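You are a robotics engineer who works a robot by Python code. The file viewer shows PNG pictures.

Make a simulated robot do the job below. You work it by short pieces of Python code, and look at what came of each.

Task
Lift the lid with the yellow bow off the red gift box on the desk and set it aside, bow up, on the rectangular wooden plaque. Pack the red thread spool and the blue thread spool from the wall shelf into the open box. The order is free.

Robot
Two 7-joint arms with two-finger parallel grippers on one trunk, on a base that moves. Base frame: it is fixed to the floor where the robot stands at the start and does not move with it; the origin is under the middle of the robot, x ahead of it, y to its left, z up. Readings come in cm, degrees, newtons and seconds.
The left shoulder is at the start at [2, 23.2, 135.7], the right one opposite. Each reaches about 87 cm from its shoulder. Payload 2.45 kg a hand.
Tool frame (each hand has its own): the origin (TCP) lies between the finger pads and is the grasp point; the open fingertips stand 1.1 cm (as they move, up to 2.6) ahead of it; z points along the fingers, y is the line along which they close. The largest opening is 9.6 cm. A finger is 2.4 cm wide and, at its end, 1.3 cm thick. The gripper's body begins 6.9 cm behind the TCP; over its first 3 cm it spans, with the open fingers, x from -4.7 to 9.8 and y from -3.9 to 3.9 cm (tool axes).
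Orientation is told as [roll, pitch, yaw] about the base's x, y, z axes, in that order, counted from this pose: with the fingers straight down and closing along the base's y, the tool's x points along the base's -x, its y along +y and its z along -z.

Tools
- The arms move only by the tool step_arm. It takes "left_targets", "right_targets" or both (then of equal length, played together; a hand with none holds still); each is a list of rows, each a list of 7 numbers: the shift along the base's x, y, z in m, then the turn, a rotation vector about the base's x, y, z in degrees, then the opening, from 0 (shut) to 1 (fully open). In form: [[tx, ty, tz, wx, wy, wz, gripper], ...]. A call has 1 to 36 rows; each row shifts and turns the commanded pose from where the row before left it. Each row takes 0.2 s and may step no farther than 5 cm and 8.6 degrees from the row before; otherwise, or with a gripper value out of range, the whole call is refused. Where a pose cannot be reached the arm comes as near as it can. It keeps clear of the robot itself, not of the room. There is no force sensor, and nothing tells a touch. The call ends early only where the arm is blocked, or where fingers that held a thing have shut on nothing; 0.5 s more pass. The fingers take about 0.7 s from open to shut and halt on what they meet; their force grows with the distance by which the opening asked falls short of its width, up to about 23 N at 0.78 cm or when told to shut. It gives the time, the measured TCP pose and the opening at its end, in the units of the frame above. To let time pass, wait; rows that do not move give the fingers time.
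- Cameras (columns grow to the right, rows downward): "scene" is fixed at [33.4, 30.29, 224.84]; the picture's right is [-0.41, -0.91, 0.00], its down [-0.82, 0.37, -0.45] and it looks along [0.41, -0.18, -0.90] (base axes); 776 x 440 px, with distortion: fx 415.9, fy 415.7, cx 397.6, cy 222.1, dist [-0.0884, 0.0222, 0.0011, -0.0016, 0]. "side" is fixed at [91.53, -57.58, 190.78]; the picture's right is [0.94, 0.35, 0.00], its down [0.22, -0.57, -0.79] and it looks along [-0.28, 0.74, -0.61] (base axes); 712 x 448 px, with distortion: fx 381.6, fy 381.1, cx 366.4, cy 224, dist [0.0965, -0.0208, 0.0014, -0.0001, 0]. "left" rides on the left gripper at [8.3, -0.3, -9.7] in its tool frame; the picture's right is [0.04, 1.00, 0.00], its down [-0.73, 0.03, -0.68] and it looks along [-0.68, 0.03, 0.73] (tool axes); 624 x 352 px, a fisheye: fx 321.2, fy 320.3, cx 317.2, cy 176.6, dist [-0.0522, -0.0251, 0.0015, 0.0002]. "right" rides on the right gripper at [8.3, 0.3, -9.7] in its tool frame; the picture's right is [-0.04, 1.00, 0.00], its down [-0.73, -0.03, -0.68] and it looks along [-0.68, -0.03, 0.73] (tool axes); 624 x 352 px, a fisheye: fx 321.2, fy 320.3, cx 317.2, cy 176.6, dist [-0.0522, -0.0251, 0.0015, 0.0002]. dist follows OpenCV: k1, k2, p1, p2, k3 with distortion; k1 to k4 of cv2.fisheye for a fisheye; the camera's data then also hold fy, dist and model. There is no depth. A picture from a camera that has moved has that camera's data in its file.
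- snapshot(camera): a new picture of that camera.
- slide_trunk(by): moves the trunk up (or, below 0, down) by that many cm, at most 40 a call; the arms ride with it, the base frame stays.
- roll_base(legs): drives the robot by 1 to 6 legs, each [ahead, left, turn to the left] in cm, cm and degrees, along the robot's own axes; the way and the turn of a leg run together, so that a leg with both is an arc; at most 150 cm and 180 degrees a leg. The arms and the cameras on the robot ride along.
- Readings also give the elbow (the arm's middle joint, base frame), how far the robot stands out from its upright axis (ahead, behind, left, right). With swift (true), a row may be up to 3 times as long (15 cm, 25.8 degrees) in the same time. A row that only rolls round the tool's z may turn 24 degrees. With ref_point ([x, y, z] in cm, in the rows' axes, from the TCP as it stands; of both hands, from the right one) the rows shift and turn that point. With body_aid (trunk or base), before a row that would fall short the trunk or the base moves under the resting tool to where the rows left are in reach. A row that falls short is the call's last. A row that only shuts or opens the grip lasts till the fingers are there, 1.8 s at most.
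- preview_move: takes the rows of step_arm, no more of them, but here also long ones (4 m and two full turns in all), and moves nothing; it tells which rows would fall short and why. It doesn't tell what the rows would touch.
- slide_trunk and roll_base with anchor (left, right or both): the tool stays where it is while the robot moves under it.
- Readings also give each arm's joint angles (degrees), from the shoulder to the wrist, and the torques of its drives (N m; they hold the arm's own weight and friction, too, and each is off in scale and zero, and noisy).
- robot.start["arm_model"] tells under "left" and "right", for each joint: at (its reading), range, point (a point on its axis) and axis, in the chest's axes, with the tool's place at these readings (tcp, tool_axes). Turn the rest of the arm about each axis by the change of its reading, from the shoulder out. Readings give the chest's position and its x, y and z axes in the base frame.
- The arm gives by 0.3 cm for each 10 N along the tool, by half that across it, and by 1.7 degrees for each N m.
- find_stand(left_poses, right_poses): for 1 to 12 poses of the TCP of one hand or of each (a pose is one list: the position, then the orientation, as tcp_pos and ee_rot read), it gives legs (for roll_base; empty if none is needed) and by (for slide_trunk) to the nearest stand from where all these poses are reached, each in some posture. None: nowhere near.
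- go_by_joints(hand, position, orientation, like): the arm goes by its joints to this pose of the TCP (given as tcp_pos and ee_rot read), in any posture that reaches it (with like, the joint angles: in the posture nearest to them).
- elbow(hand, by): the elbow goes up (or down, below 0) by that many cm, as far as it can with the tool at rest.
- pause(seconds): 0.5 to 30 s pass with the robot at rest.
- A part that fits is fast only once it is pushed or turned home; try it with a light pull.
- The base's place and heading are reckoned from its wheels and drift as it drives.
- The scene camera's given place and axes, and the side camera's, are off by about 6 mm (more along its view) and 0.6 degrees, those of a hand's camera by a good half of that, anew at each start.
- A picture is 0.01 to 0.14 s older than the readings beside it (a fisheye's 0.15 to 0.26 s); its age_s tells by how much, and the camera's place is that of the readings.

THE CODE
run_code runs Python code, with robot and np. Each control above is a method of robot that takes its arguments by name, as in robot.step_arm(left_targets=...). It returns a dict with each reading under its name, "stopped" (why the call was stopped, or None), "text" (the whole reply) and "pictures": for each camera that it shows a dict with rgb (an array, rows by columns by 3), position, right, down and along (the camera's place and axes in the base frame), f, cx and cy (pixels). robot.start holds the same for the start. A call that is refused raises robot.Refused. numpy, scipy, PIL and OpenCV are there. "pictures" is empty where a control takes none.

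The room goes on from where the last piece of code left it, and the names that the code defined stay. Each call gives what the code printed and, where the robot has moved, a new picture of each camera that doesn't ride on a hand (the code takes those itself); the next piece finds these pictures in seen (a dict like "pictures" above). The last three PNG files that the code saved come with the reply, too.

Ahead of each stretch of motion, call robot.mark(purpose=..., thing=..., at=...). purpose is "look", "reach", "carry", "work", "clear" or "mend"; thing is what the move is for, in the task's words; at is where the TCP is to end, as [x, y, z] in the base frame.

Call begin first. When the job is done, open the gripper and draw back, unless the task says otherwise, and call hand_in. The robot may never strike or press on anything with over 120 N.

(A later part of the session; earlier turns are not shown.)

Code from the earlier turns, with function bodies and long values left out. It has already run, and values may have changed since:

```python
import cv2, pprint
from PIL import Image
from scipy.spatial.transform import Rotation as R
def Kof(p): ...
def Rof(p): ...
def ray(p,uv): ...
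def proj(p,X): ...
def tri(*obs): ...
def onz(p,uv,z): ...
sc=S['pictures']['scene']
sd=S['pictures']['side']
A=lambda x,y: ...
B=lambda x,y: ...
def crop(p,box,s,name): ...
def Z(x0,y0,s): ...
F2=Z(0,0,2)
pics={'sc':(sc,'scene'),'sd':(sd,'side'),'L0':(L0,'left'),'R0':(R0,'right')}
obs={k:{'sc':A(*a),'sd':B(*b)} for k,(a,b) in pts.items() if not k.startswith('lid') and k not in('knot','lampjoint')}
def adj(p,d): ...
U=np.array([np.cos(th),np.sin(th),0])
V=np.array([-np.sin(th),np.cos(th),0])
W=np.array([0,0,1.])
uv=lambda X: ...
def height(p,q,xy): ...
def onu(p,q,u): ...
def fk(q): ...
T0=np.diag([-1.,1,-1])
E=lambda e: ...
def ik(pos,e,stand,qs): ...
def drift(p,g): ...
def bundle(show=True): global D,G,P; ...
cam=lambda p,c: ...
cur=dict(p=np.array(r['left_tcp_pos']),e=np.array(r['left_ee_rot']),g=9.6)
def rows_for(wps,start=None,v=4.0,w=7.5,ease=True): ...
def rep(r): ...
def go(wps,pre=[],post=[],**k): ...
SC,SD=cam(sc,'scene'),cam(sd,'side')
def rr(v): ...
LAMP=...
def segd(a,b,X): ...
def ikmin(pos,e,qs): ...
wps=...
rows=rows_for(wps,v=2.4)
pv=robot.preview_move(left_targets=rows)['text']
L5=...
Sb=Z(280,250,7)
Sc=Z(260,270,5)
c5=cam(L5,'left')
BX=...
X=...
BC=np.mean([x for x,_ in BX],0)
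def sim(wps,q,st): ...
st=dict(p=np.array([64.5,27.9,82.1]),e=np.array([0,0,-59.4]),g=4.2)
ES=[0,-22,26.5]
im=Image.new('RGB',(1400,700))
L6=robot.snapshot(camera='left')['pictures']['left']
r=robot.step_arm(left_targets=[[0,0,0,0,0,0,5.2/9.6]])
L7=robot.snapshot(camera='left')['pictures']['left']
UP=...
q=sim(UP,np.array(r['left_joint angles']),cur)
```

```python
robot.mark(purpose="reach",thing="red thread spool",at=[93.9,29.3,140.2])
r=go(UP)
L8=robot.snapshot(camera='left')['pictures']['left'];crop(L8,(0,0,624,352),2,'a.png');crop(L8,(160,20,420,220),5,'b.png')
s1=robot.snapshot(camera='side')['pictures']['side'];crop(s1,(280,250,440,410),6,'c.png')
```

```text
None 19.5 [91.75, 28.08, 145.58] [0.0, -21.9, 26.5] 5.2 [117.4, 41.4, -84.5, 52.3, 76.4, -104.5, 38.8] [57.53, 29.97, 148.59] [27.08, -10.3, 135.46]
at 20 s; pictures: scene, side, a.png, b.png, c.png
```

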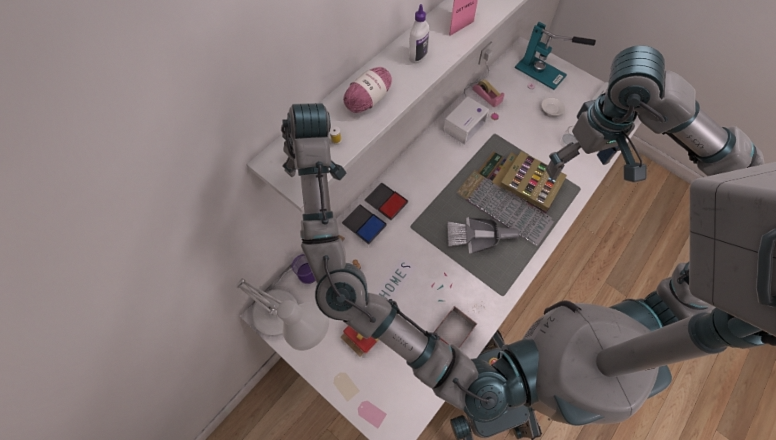

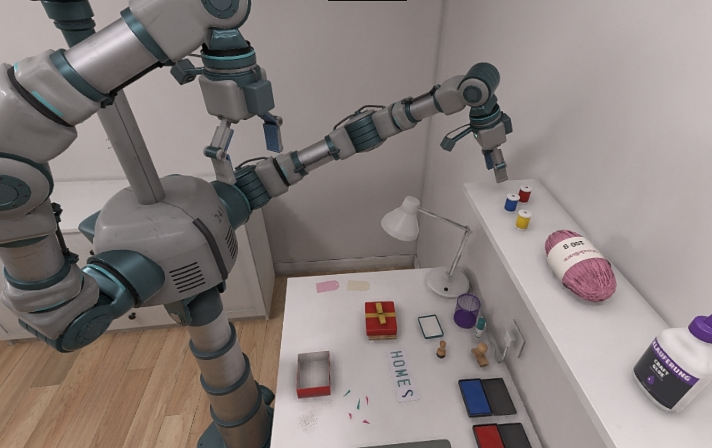

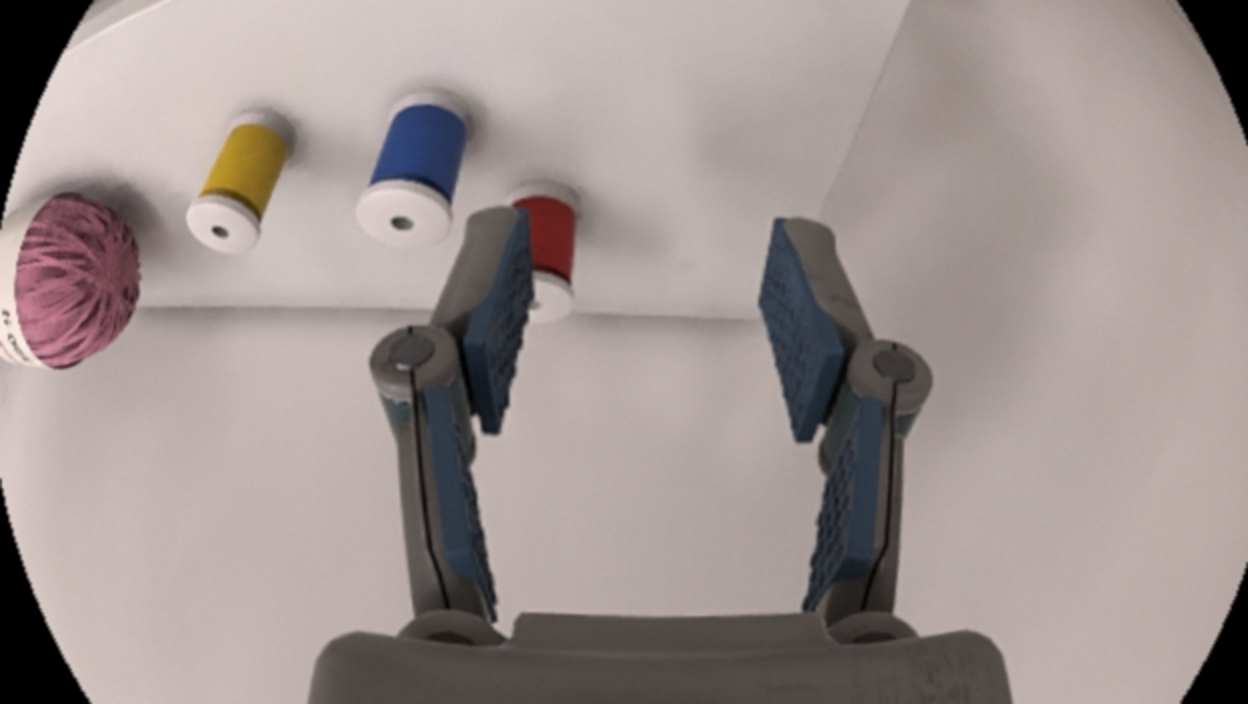

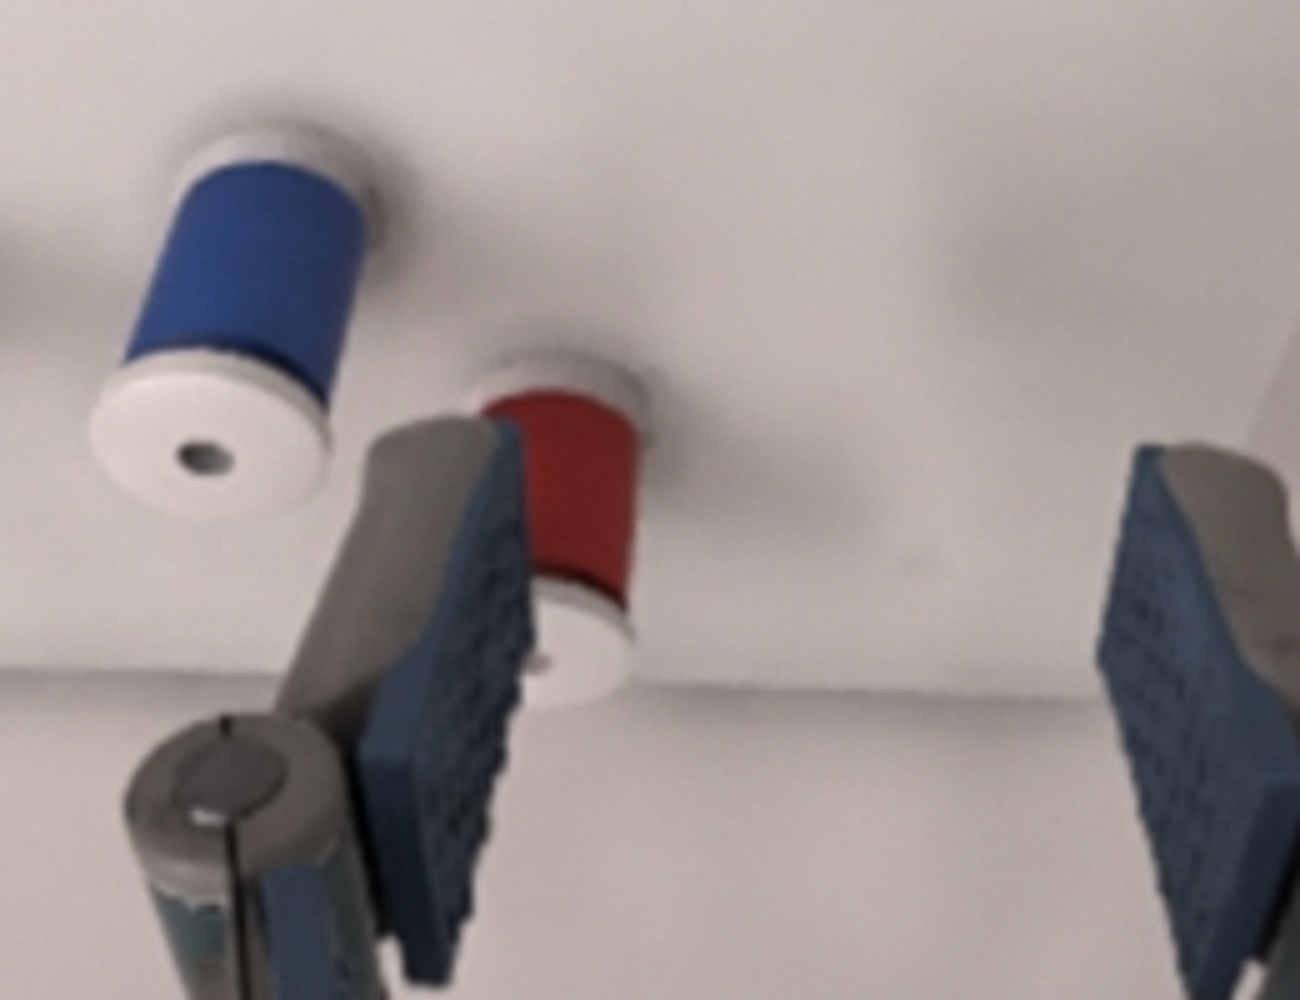

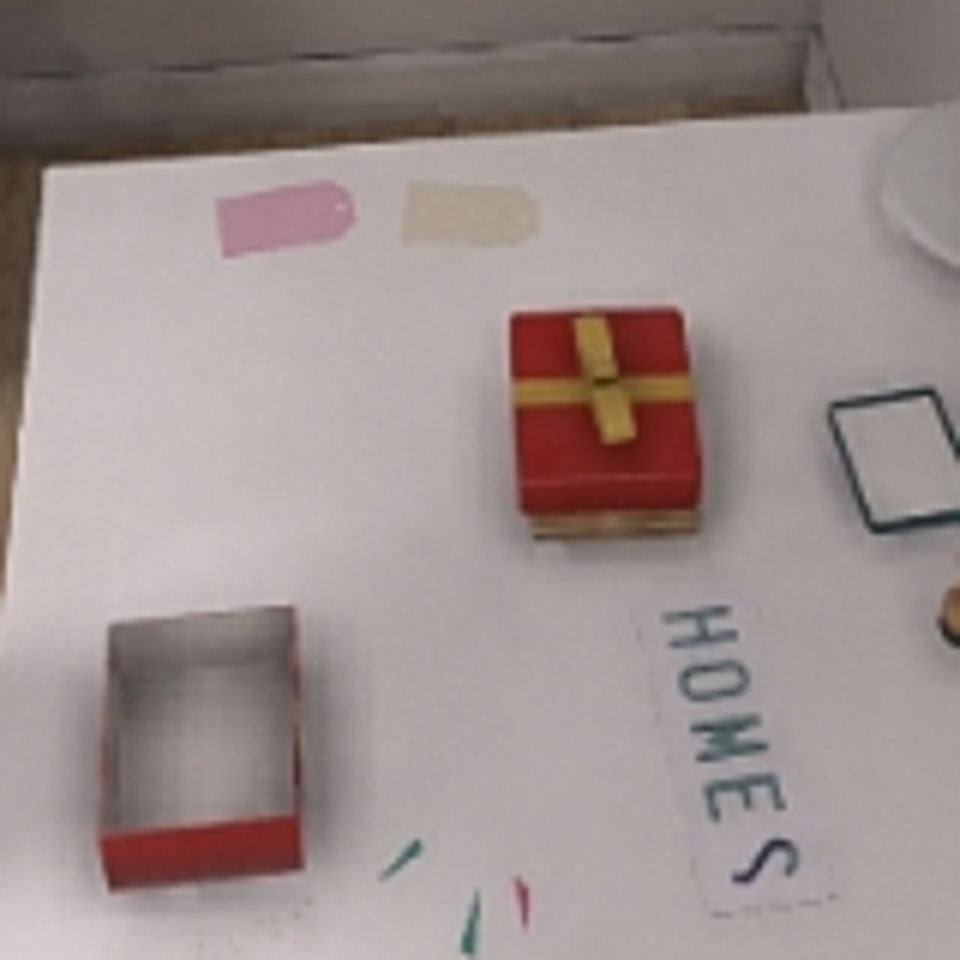

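```python
L9=robot.snapshot(camera='left')['pictures']['left'];s1=robot.snapshot(camera='side')['pictures']['side'];R2=robot.snapshot(camera='right')['pictures']['right']
print('change since last',np.abs(cv2.GaussianBlur(L9['rgb'],(5,5),0).astype(float)-cv2.GaussianBlur(L8['rgb'],(5,5),0)).max())
Ld=Z(160,20,5);C3=Z(282,117,10);C4=Z(408,168,10)
pics['L8']=(L8,'left')
obs['redtop'].update(sc=C3(149,469),sd=C4(944,130))
obs['bluetop'].update(L8=Ld(206,456),sc=C3(341,297),sd=C4(1053,278));obs['yeltop'].update(L8=F2(219,232),sc=C3(525,133),sd=C4(1175,444))
bundle(False);print(P['bluetop'],P['yeltop'],P['redtop'])
c8=cam(L8,'left');SD=cam(sd,'side');SC=cam(sc,'scene');zt=P['bluetop'][2]
print('blue by hand cam',onz(c8,Ld(206,456),zt),'yellow',onz(c8,F2(219,232),zt))
X=onz(c8,Ld(529,661),zt);print('red',X,uv(X),uv(P['bluetop']))
print('flange',[np.linalg.norm(onz(c8,Ld(*a),zt)-onz(c8,Ld(206,456),zt)) for a in [(90,432),(326,465),(220,519),(200,372)]])
o=c8['position'];d=(o-P['bluetop'])*[1,1,0];d/=np.linalg.norm(d);print('blue bottom',height(c8,Ld(290,124),onz(c8,Ld(206,456),zt)+1.6*d))
d=(o-X)*[1,1,0];d/=np.linalg.norm(d);print('red bottom',height(c8,Ld(565,353),X+1.6*d))
print('wall',uv(onz(c8,F2(650,316),136.7)))
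crop(s1,(460,140,570,240),9,'a.png');crop(R2,(480,140,624,280),7,'b.png')
```

```text
change since last 23.0
scene [0.56 0.3  0.3  0.55 0.02 0.12]
side [ 0.15 -0.08 -0.46  0.2   0.07 -0.1 ]
left [-0.12 -0.01  0.18  0.4   0.24  0.23]
right [ 0.18  0.23 -0.08 -0.02 -0.01 -0.3 ]
drift [-0.21  0.24 -0.11]
[ 96.84708904  23.30171094 141.38475825] [ 99.6846787   17.41023833 141.486873  ] [ 93.94421976  29.16280506 141.34974658]
blue by hand cam [ 96.85  23.3  141.38] yellow [ 99.89  17.34 141.38]
red [ 99.47  28.19 141.38] [101.6  -19.16 141.38] [ 97.07 -22.36 141.38]
flange [np.float64(1.3752454326410264), np.float64(1.3882723075823398), np.float64(1.268108828137399), np.float64(1.5037286989347451)]
blue bottom [ 95.26  23.04 137.6 ]
red bottom [ 97.95  27.68 137.47]
wall [110.85 -14.82 136.7 ]
at 20 s; pictures: a.png, b.png
```

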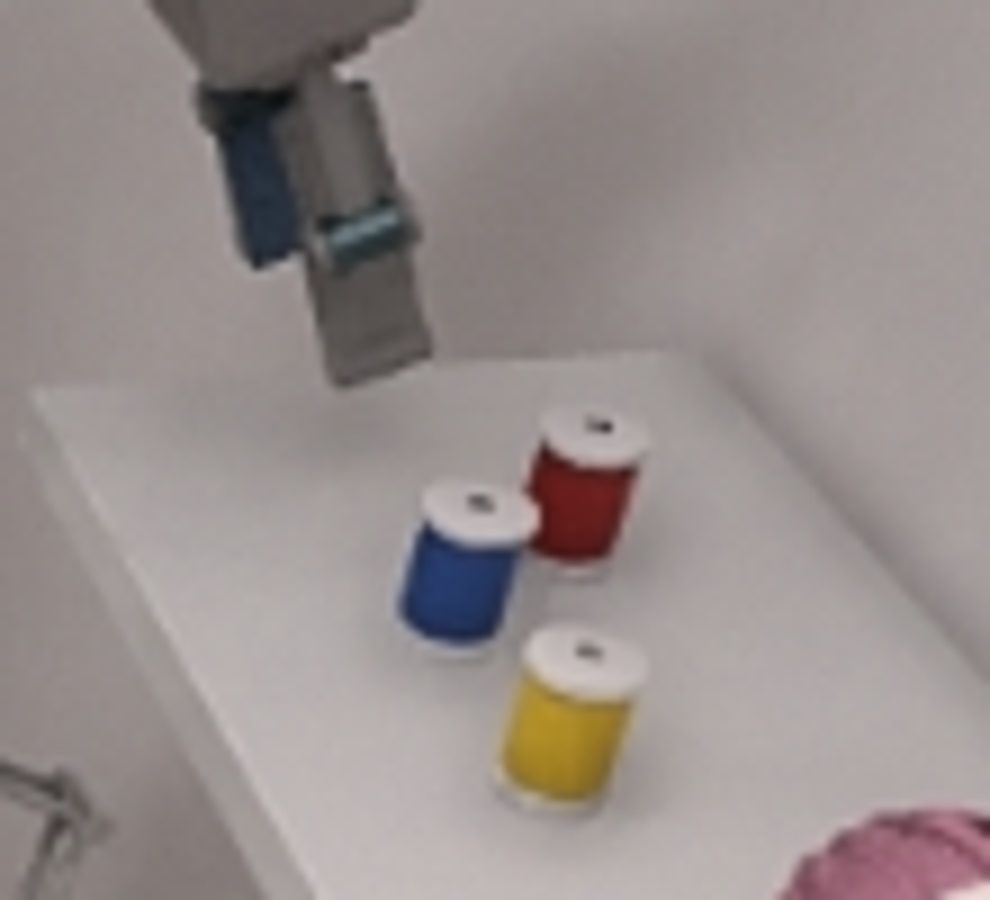

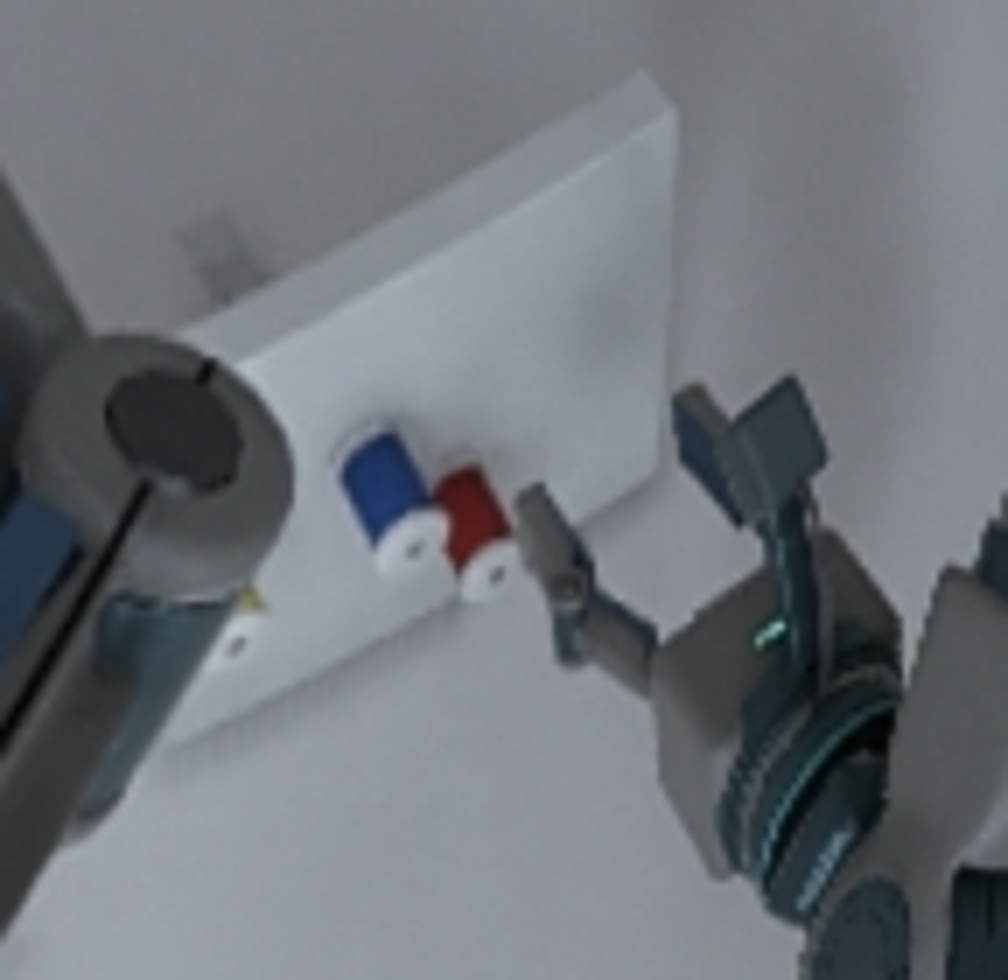

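```python
RED,e_=tri((c8,Ld(529,661)),(SD,Z(460,140,9)(600,426)),(cam(R2,'right'),Z(480,140,7)(496,573)));print(RED,e_)
BLUE=P['bluetop'].copy()
off=np.array(r['left_tcp_pos'])-cur['p'];print('offset',off)
cur['p']=np.array(r['left_tcp_pos'])
gb=BLUE-0.3*U;gb[2]=140.7
robot.mark(purpose="reach",thing="blue thread spool",at=[float(x) for x in gb.round(1)])
wps=[(gb-1.3*U+1.2*V+4.7*W,ES,4.8),(gb-.8*U+3.3*W,ES,4.7),(gb,ES,4.7)]
pv=robot.preview_move(left_targets=rows_for(wps,v=1.6))['text'];print(pv)
if 'every row is in reach' in pv:
    r=go(wps,v=1.6)
    L10=robot.snapshot(camera='left')['pictures']['left'];crop(L10,(0,0,624,352),2,'a.png')
    s1=robot.snapshot(camera='side')['pictures']['side'];crop(s1,(460,140,570,240),9,'b.png')
```

```text
[ 99.4   28.25 141.4 ] [0.08, 0.1, 0.16]
offset [-0.15 -0.22 -0.22]
every row is in reach
None 22.4 [96.45, 23.39, 140.87] [-0.1, -22.0, 26.5] 4.61 [111.2, 33.3, -83.4, 44.3, 74.0, -98.8, 39.9] [60.92, 25.72, 146.85] [27.12, -10.34, 135.46]
at 22 s; pictures: scene, side, a.png, b.png
```

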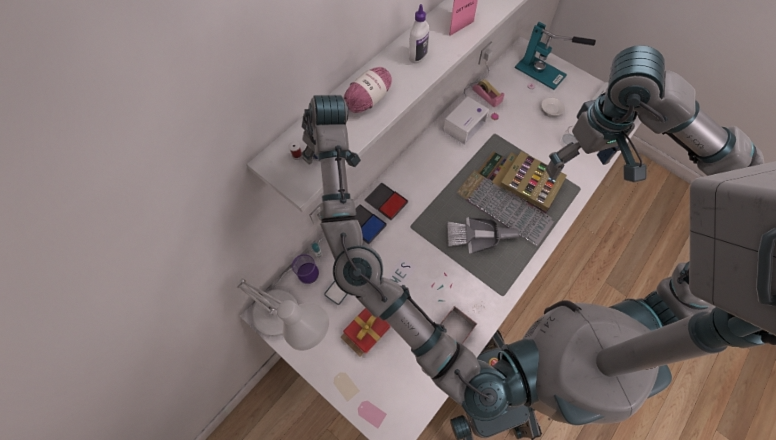

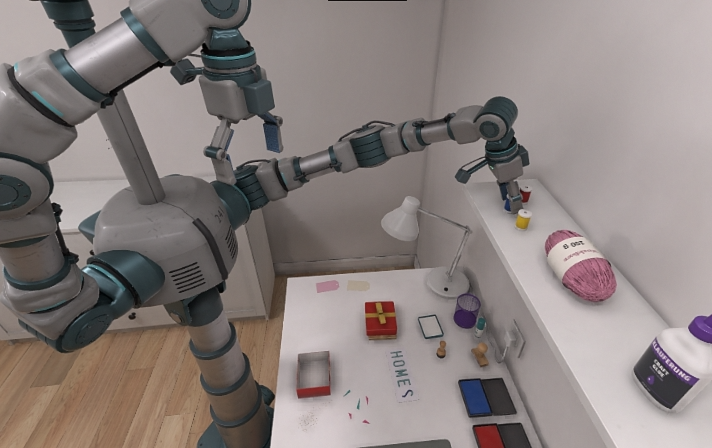

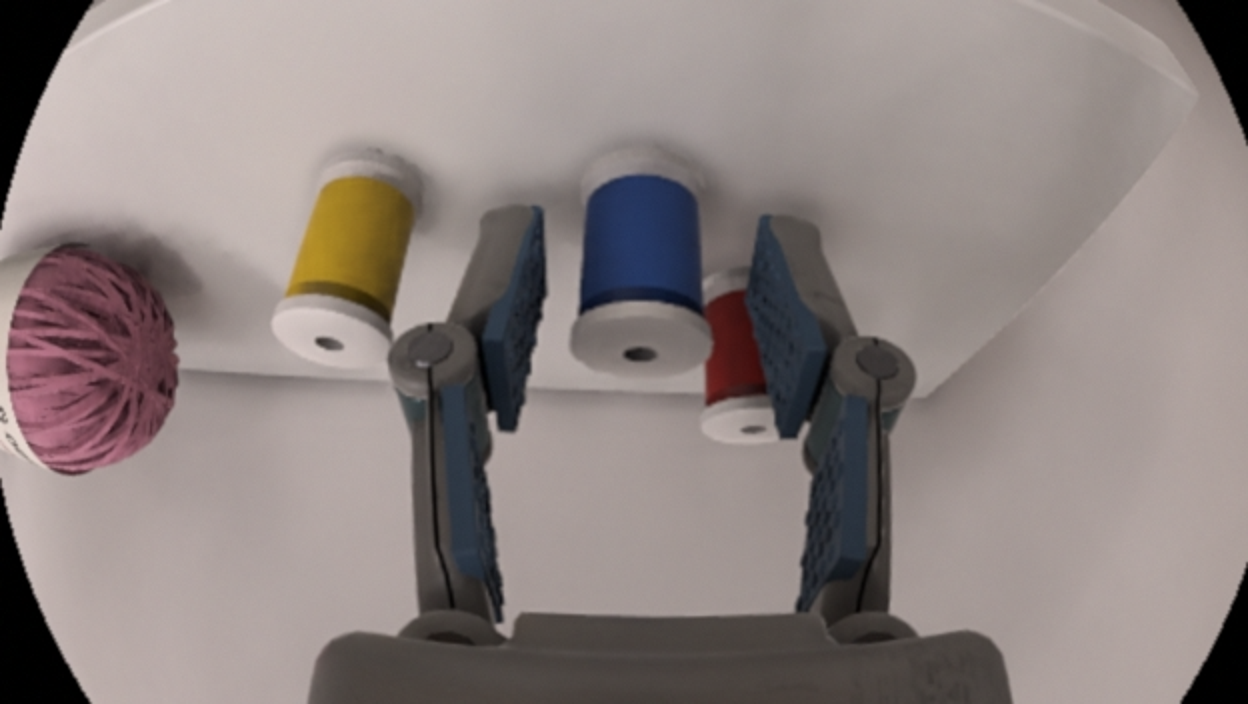

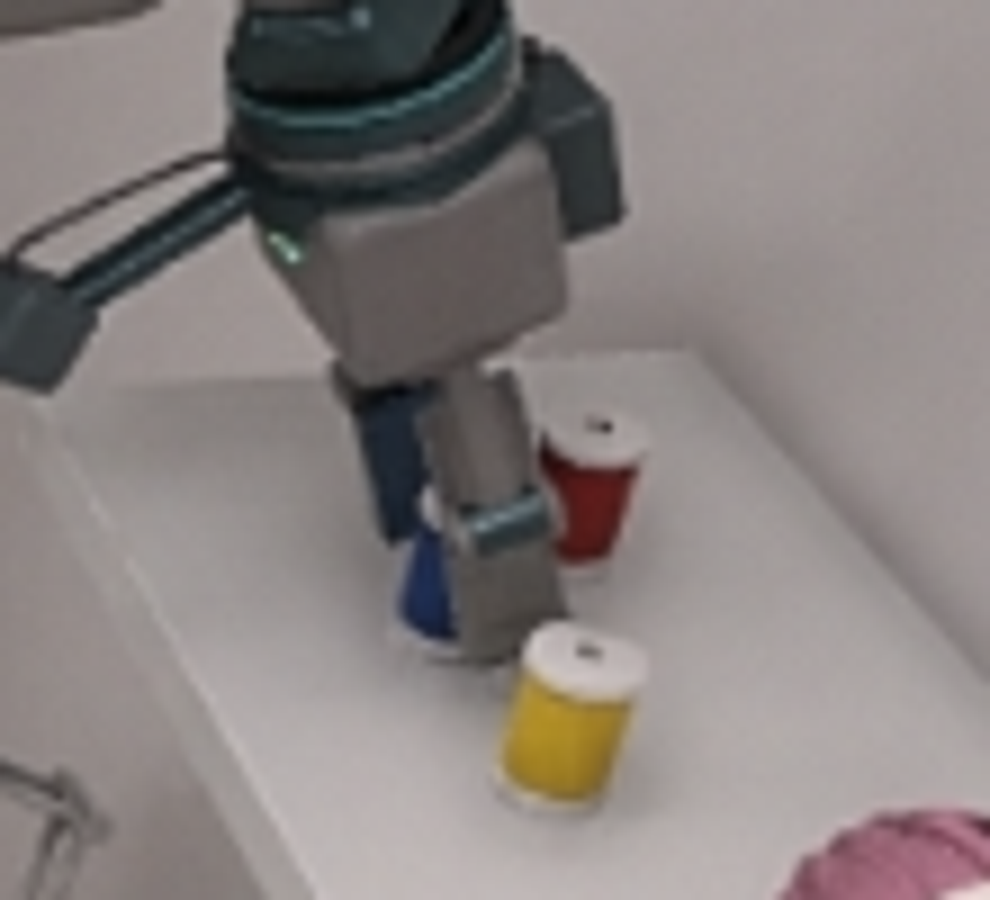

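```python
r=robot.step_arm(left_targets=[[0,0,0,0,0,0,0]]);cur['g']=0;rep(r);gB=r
L11=robot.snapshot(camera='left')['pictures']['left'];crop(L11,(0,0,624,352),2,'a.png');crop(L11,(250,50,400,210),6,'b.png')
c10=cam(L10,'left');print('top',tri((c10,F2(639,354)),(c8,Ld(206,456)),(SD,C4(1053,278))),'shelf corner',tri((c10,F2(1197,96)),(SC,A(240,428)),(SD,B(815,133))))
print('bottom',height(c10,F2(645,146),BLUE-1.4*U))
EB=[0,-22,-63.5];hb=BC-2.3*V;hb[2]=85.5
DN=[(cur['p']-.7*U+2.2*W,ES,0),(cur['p']-7*U+4*W,[0,-24,24],0),([82,16.5,140],[0,-26,15],0),([76,12.5,126],[0,-26,0],0),([68,6.5,106],[0,-24,-30],0),([57,-.5,90.5],[0,-22,-58],0),(hb,EB,0)]
q=sim(DN,np.array(r['left_joint angles']),cur)
print(robot.preview_move(left_targets=rows_for(DN))['text'])
```

```text
None 23.6 [96.41, 23.38, 140.88] [0.0, -21.8, 26.6] 2.66 [112.1, 33.3, -85.9, 44.2, 76.1, -98.0, 40.1] [60.73, 25.56, 147.56] [27.12, -10.37, 135.61]
top (array([ 96.81,  23.29, 141.38]), [0.05, 0.03, 0.02]) shelf corner (array([ 84.89,  32.24, 137.02]), [0.05, 0.09, 0.05])
bottom [ 95.59  22.68 137.08]
23
[ 96.  23. 143.] 96.0 [113.  31. -86.  39.  76. -98.  38.] 0.0 [ 61.  24. 148.] lamp fa/up/hand/cam 34.9 34.9 40.7 42.3
[ 93.  21. 144.] 93.0 [ 115.   36.  -85.   53.   77. -102.   44.] 0.0 [ 59.  27. 148.] lamp fa/up/hand/cam 34.0 34.0 40.7 43.2
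[ 90.  20. 145.] 89.0 [ 116.   42.  -84.   68.   79. -105.   51.] 0.0 [ 58.  30. 148.] lamp fa/up/hand/cam 32.7 32.7 40.1 43.2
[ 86.  18. 143.] 86.0 [ 115.   47.  -83.   81.   81. -105.   56.] 0.0 [ 56.  33. 147.] lamp fa/up/hand/cam 31.2 31.2 38.6 42.0
[ 83.  17. 141.] 82.0 [ 114.   52.  -82.   92.   83. -104.   60.] 0.0 [ 55.  35. 146.] lamp fa/up/hand/cam 29.8 29.8 36.9 40.4
[ 81.  16. 139.] 80.0 [ 112.   55.  -82.  101.   84. -102.   62.] 0.0 [ 54.  36. 144.] lamp fa/up/hand/cam 28.6 28.6 35.4 38.8
[ 79.  15. 135.] 78.0 [109.  58. -82. 109.  83. -99.  64.] 0.0 [ 53.  38. 143.] lamp fa/up/hand/cam 27.4 27.4 33.9 37.1
[ 78.  14. 132.] 76.0 [106.  61. -83. 115.  82. -95.  64.] 0.0 [ 52.  39. 141.] lamp fa/up/hand/cam 26.4 26.4 32.8 35.3
[ 77.  13. 128.] 75.0 [102.  63. -85. 120.  80. -91.  65.] 0.0 [ 52.  39. 140.] lamp fa/up/hand/cam 25.5 25.5 31.8 33.8
[ 76.  12. 125.] 73.0 [ 99.  65. -86. 124.  77. -86.  64.] 0.0 [ 51.  40. 139.] lamp fa/up/hand/cam 24.7 24.7 30.4 31.7
[ 74.  11. 121.] 71.0 [ 96.  66. -88. 128.  73. -82.  63.] 0.0 [ 51.  40. 137.] lamp fa/up/hand/cam 23.9 24.0 29.4 29.8
[ 73.  10. 118.] 70.0 [ 92.  67. -91. 131.  69. -77.  61.] 0.0 [ 50.  41. 136.] lamp fa/up/hand/cam 23.0 23.2 28.7 28.1
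[ 72.   9. 114.] 68.0 [ 88.  67. -93. 132.  65. -73.  59.] 0.0 [ 50.  41. 135.] lamp fa/up/hand/cam 22.1 22.5 28.5 26.6
[ 70.   8. 111.] 67.0 [ 84.  67. -96. 133.  61. -69.  56.] 0.0 [ 50.  41. 134.] lamp fa/up/hand/cam 21.2 21.6 28.5 25.6
[ 69.   7. 108.] 65.0 [ 81.  66. -99. 134.  56. -65.  54.] 0.0 [ 51.  40. 132.] lamp fa/up/hand/cam 20.3 20.6 28.6 25.2
[ 67.   6. 104.] 63.0 [  77.   64. -101.  134.   51.  -62.   52.] 0.0 [ 51.  40. 131.] lamp fa/up/hand/cam 19.4 19.6 28.9 25.4
[ 65.   5. 101.] 60.0 [  73.   62. -104.  133.   46.  -59.   50.] 0.0 [ 52.  39. 130.] lamp fa/up/hand/cam 18.5 18.5 29.3 26.1
[63.  3. 98.] 58.0 [  70.   60. -106.  133.   41.  -57.   48.] 0.0 [ 52.  38. 128.] lamp fa/up/hand/cam 17.5 17.5 29.9 27.4
[61.  2. 95.] 55.0 [  67.   57. -109.  131.   36.  -55.   47.] 0.0 [ 53.  37. 126.] lamp fa/up/hand/cam 16.4 16.5 30.7 29.1
[59.  0. 93.] 53.0 [  63.   54. -111.  130.   32.  -54.   46.] 0.0 [ 53.  36. 124.] lamp fa/up/hand/cam 15.2 15.2 31.7 31.1
[56. -1. 90.] 50.0 [  59.   51. -113.  127.   26.  -53.   45.] 0.0 [ 53.  35. 122.] lamp fa/up/hand/cam 14.2 14.2 33.1 33.3
[54. -2. 87.] 48.0 [  55.   48. -114.  125.   21.  -52.   46.] 0.0 [ 53.  33. 120.] lamp fa/up/hand/cam 13.3 13.3 34.8 35.9
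[53. -2. 86.] 46.0 [  52.   46. -115.  123.   19.  -51.   46.] 0.0 [ 53.  33. 119.] lamp fa/up/hand/cam 13.1 13.1 35.7 37.2
every row is in reach
at 24 s; pictures: scene, side, a.png, b.png
```

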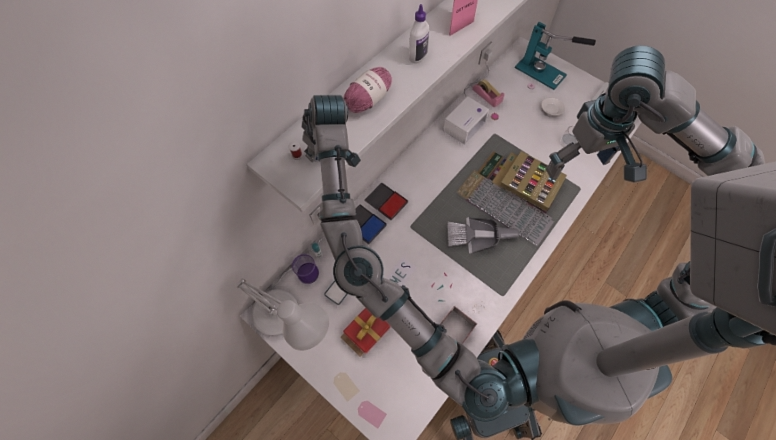

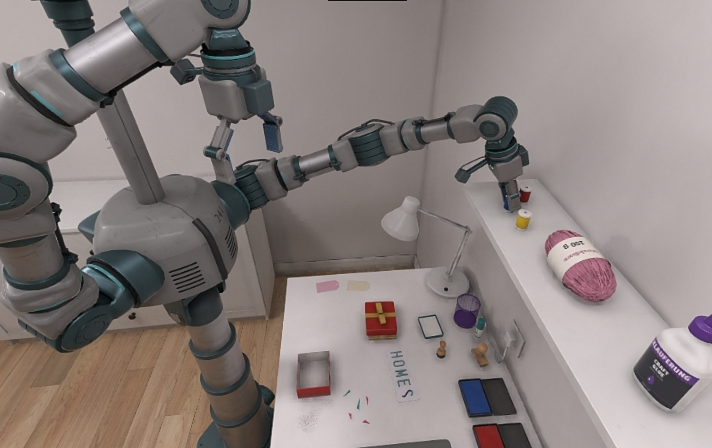

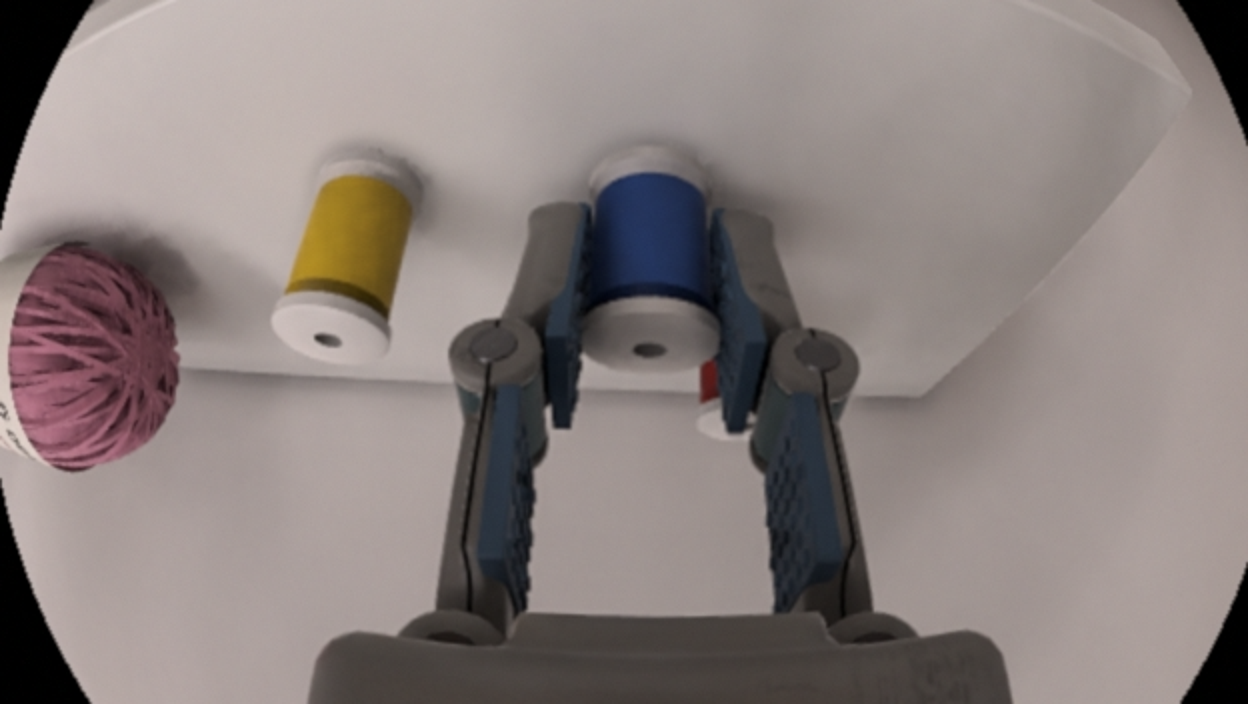

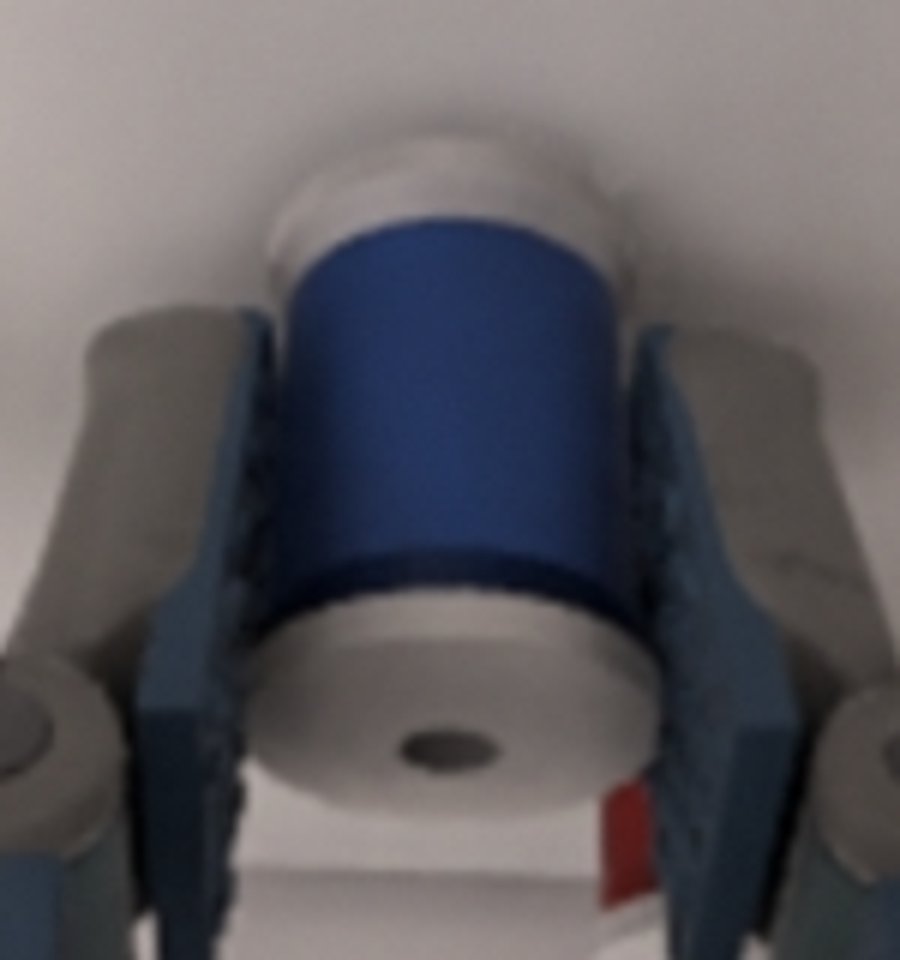

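```python
robot.mark(purpose="carry",thing="blue thread spool",at=[float(hb[0]),float(hb[1]),79.1])
r=go(DN)
L12=robot.snapshot(camera='left')['pictures']['left'];crop(L12,(0,0,624,352),2,'a.png')
s1=robot.snapshot(camera='side')['pictures']['side'];crop(s1,(260,290,420,410),7,'b.png')
```

```text
None 29.2 [52.66, -2.49, 85.87] [-0.3, -22.0, -63.3] 2.66 [52.8, 45.9, -114.7, 124.3, 18.6, -52.2, 46.8] [53.27, 32.86, 118.83] [27.04, -10.61, 135.48]
at 29 s; pictures: scene, side, a.png, b.png
```

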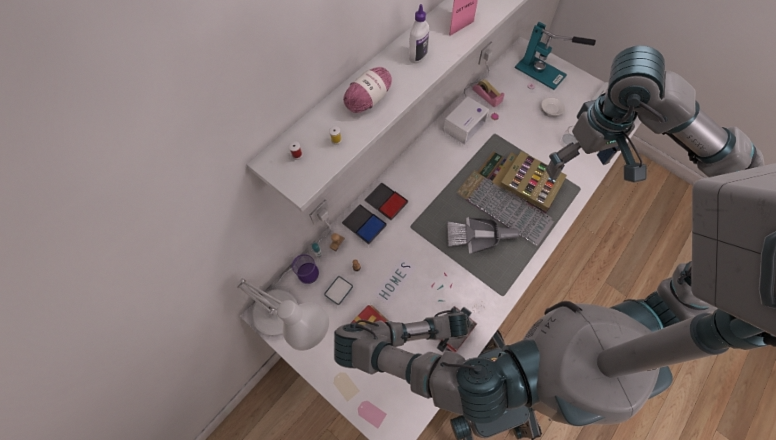

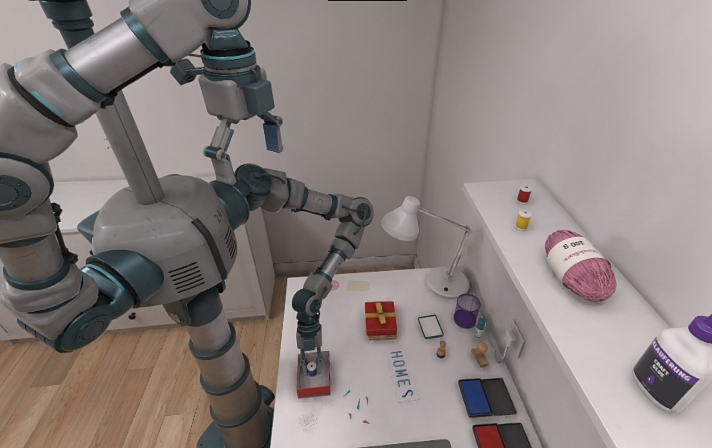

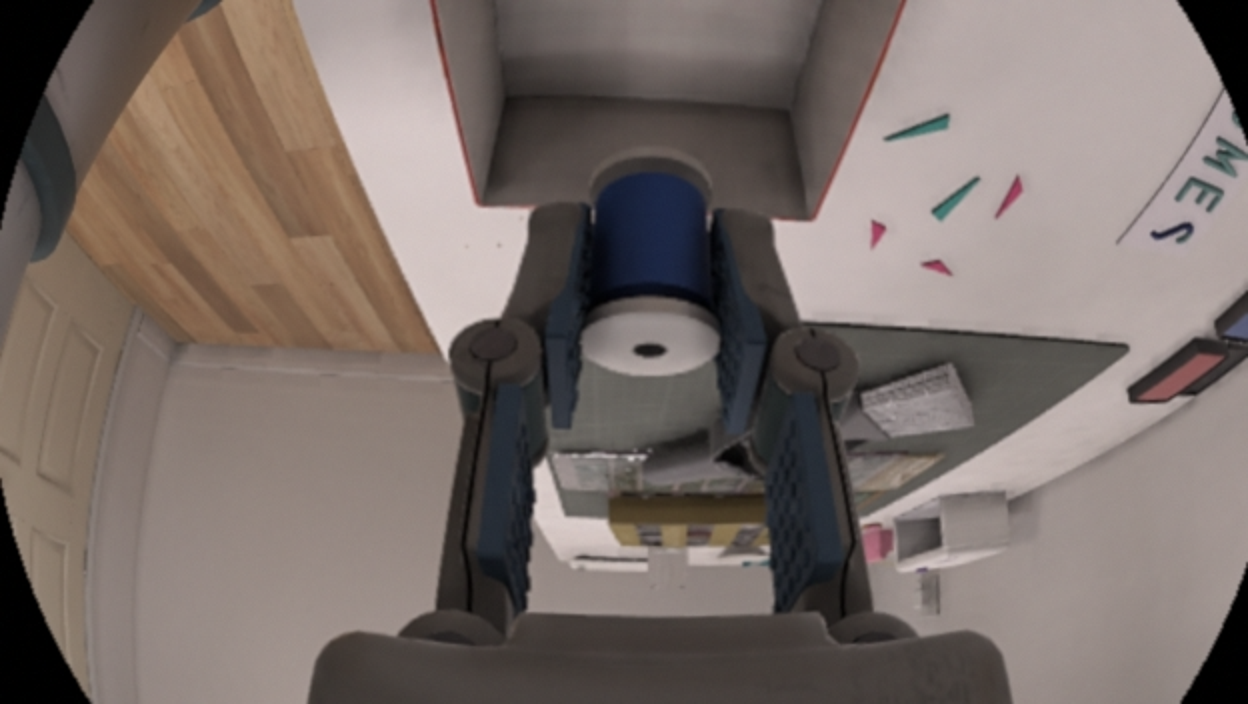

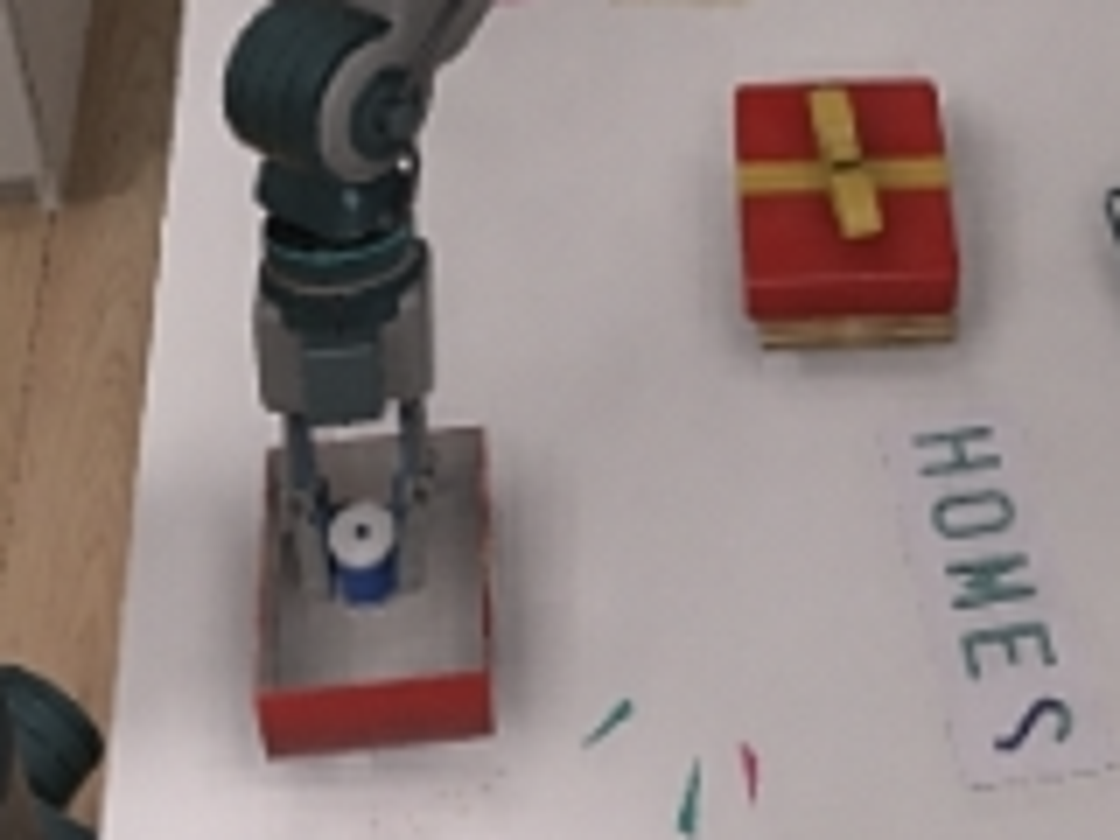

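```python
c12=cam(L12,'left')
a=onz(c12,F2(481,204),80.05);b=onz(c12,F2(811,217),80.05);print(uv(a),uv(b),uv(np.array(r['left_tcp_pos'])))
print(height(c12,F2(505,97),a),height(c12,F2(790,110),b))
print(uv(onz(c12,F2(505,97),75.25)),uv(onz(c12,F2(790,110),75.25)))
print(tri((c12,F2(477,207)),(SD,Sb(116,976)),(SC,Sc(1085,269))),tri((c12,F2(815,220)),(SD,Sb(352,951)),(SC,Sc(973,181))))
for n,q_ in [('sc1',(1011,195)),('sc2',(877,233)),('sc3',(937,266))]:print(P[n].round(2),height(c12,F2(*q_),P[n]))
```

```text
[ 41.39 -29.35  80.05] [ 51.22 -29.23  80.05] [ 46.02 -25.73  85.87]
[50.12 -7.8  75.25] [58.84 -3.35 75.29]
[ 41.37 -29.34  75.25] [ 51.18 -29.29  75.25]
(array([49.96, -7.83, 80.14]), [0.09, 0.03, 0.08]) (array([58.89, -3.41, 80.1 ]), [0.18, 0.07, 0.24])
[70.05 -1.04 75.2 ] [70.08 -0.94 75.12]
[66.98 -7.11 75.12] [67.09 -6.95 75.13]
[71.91 -7.18 75.22] [71.98 -7.07 75.03]
at 29 s; pictures: none, as the robot has not moved
```

```python
cur['p']=np.array(r['left_tcp_pos'])
pb=46.27*U-25.65*V+79.05*W
robot.mark(purpose="carry",thing="blue thread spool",at=[float(x) for x in pb.round(1)])
r=go([(pb,EB,0)],v=1.6)
L13=robot.snapshot(camera='left')['pictures']['left'];crop(L13,(0,0,624,352),2,'a.png')
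robot.mark(purpose="clear",thing="blue thread spool",at=[float(x) for x in (pb+6*W).round(1)])
r=robot.step_arm(left_targets=[[0,0,0,0,0,0,4.4/9.6]]);cur['g']=4.4;rep(r)
L14=robot.snapshot(camera='left')['pictures']['left'];crop(L14,(0,0,624,352),2,'b.png')
ER=[0,-31,18];fr=np.array([np.cos(np.radians(18)),np.sin(np.radians(18)),0])
gr=(RED+onz(c10,F2(753,429),141.38)*0+0)-0.45*fr;gr[2]=140.6
UP=[(pb+.6*V+5*W,EB,4.4),([57,0,91],[0,-22,-57],4.8),([68,6.5,106],[0,-25,-32],5.2),([77,14,126],[0,-29,-2],5.2),([83,20,140],[0,-31,14],5.2),(gr-10*fr+4.8*W,ER,5.2),(gr-3.5*fr+4*W,ER,5.2)]
q=sim(UP+[(gr,ER,5.2)],np.array(r['left_joint angles']),cur)
print(robot.preview_move(left_targets=rows_for(UP+[(gr,ER,5.2)])+[[-.005,0,.02,0,0,0,0]])['text'])
```

```text
None 30.8 [53.01, -2.14, 79.19] [-0.3, -22.3, -63.3] 2.66 [46.8, 42.2, -114.9, 111.7, 13.7, -44.2, 47.7] [52.03, 30.89, 116.16] [26.97, -10.47, 135.72]
None 31.4 [52.92, -2.08, 79.04] [-0.1, -21.8, -63.5] 4.36 [46.6, 42.0, -114.9, 111.4, 13.5, -44.5, 47.8] [52.06, 30.92, 116.15] [27.13, -10.56, 135.64]
25
[53. -2. 81.] 46.0 [  48.   43. -115.  115.   15.  -46.   47.] 0.0 [ 52.  32. 117.] lamp fa/up/hand/cam 12.9 12.9 36.6 39.5
[53. -2. 85.] 46.0 [  52.   47. -115.  123.   18.  -50.   46.] 0.0 [ 53.  33. 119.] lamp fa/up/hand/cam 13.1 13.1 35.3 37.1
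[55. -1. 88.] 49.0 [  56.   50. -114.  127.   23.  -52.   46.] 0.0 [ 53.  34. 121.] lamp fa/up/hand/cam 13.7 13.7 33.7 34.5
[57.  0. 91.] 51.0 [  61.   53. -112.  129.   28.  -53.   46.] 0.0 [ 53.  36. 123.] lamp fa/up/hand/cam 14.8 14.8 32.3 32.1
[59.  1. 94.] 54.0 [  65.   56. -110.  132.   34.  -55.   46.] 0.0 [ 53.  37. 125.] lamp fa/up/hand/cam 15.9 15.9 31.2 30.0
[62.  2. 97.] 56.0 [  68.   59. -108.  133.   39.  -56.   47.] 0.0 [ 52.  38. 127.] lamp fa/up/hand/cam 17.2 17.2 30.2 28.1
[ 64.   4. 100.] 59.0 [  72.   62. -105.  134.   43.  -57.   48.] 0.0 [ 52.  39. 129.] lamp fa/up/hand/cam 18.2 18.2 29.5 26.5
[ 66.   5. 103.] 62.0 [  75.   64. -103.  134.   48.  -59.   50.] 0.0 [ 51.  40. 131.] lamp fa/up/hand/cam 19.2 19.4 28.9 25.4
[ 68.   7. 106.] 64.0 [  79.   66. -100.  134.   53.  -62.   51.] 0.0 [ 50.  40. 132.] lamp fa/up/hand/cam 20.1 20.5 28.5 24.7
[ 70.   8. 110.] 66.0 [ 83.  67. -97. 134.  58. -65.  53.] 0.0 [ 50.  41. 133.] lamp fa/up/hand/cam 21.0 21.6 28.2 24.6
[ 71.   9. 113.] 68.0 [ 86.  68. -94. 133.  63. -69.  55.] 0.0 [ 50.  41. 134.] lamp fa/up/hand/cam 21.9 22.5 28.1 25.1
[ 73.  10. 116.] 70.0 [ 90.  69. -92. 131.  67. -73.  57.] 0.0 [ 49.  41. 136.] lamp fa/up/hand/cam 22.8 23.4 28.1 26.2
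[ 74.  12. 120.] 72.0 [ 94.  68. -89. 129.  70. -77.  58.] 0.0 [ 50.  41. 137.] lamp fa/up/hand/cam 23.7 24.1 28.4 27.6
[ 76.  13. 123.] 74.0 [ 97.  68. -87. 126.  73. -81.  60.] 0.0 [ 50.  41. 138.] lamp fa/up/hand/cam 24.6 24.8 29.1 29.1
[ 77.  14. 127.] 76.0 [100.  67. -85. 122.  76. -85.  60.] 0.0 [ 50.  41. 139.] lamp fa/up/hand/cam 25.3 25.4 30.2 30.8
[ 79.  16. 130.] 77.0 [104.  65. -84. 117.  78. -89.  61.] 0.0 [ 51.  40. 140.] lamp fa/up/hand/cam 26.1 26.1 30.9 32.2
[ 80.  17. 134.] 79.0 [107.  63. -83. 112.  79. -93.  61.] 0.0 [ 51.  40. 141.] lamp fa/up/hand/cam 26.9 26.9 31.7 33.6
[ 81.  18. 137.] 81.0 [110.  61. -82. 106.  79. -97.  59.] 0.0 [ 52.  39. 143.] lamp fa/up/hand/cam 27.7 27.7 32.7 35.0
[ 83.  20. 140.] 83.0 [112.  58. -82.  99.  79. -99.  57.] 0.0 [ 53.  38. 144.] lamp fa/up/hand/cam 28.6 28.6 34.0 36.3
[ 85.  22. 143.] 86.0 [ 114.   56.  -82.   90.   78. -101.   52.] 0.0 [ 53.  37. 145.] lamp fa/up/hand/cam 29.6 29.6 35.5 37.4
[ 88.  24. 145.] 89.0 [ 116.   52.  -82.   79.   76. -100.   46.] 0.0 [ 55.  35. 146.] lamp fa/up/hand/cam 30.6 30.6 37.0 38.4
[ 91.  26. 145.] 93.0 [115.  48. -83.  68.  75. -97.  40.] 0.0 [ 56.  33. 147.] lamp fa/up/hand/cam 31.1 31.1 38.3 38.4
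[ 95.  27. 145.] 97.0 [114.  42. -84.  55.  74. -93.  33.] 0.0 [ 58.  30. 147.] lamp fa/up/hand/cam 31.9 31.9 39.6 38.5
[ 98.  28. 142.] 100.0 [111.  39. -84.  46.  73. -89.  29.] 0.0 [ 59.  28. 146.] lamp fa/up/hand/cam 31.7 31.7 39.6 37.3
[ 99.  28. 141.] 101.0 [110.  38. -84.  45.  73. -86.  28.] 0.0 [ 60.  28. 146.] lamp fa/up/hand/cam 31.1 31.1 39.1 36.3
every row is in reach
at 31 s; pictures: scene, side, a.png, b.png
```

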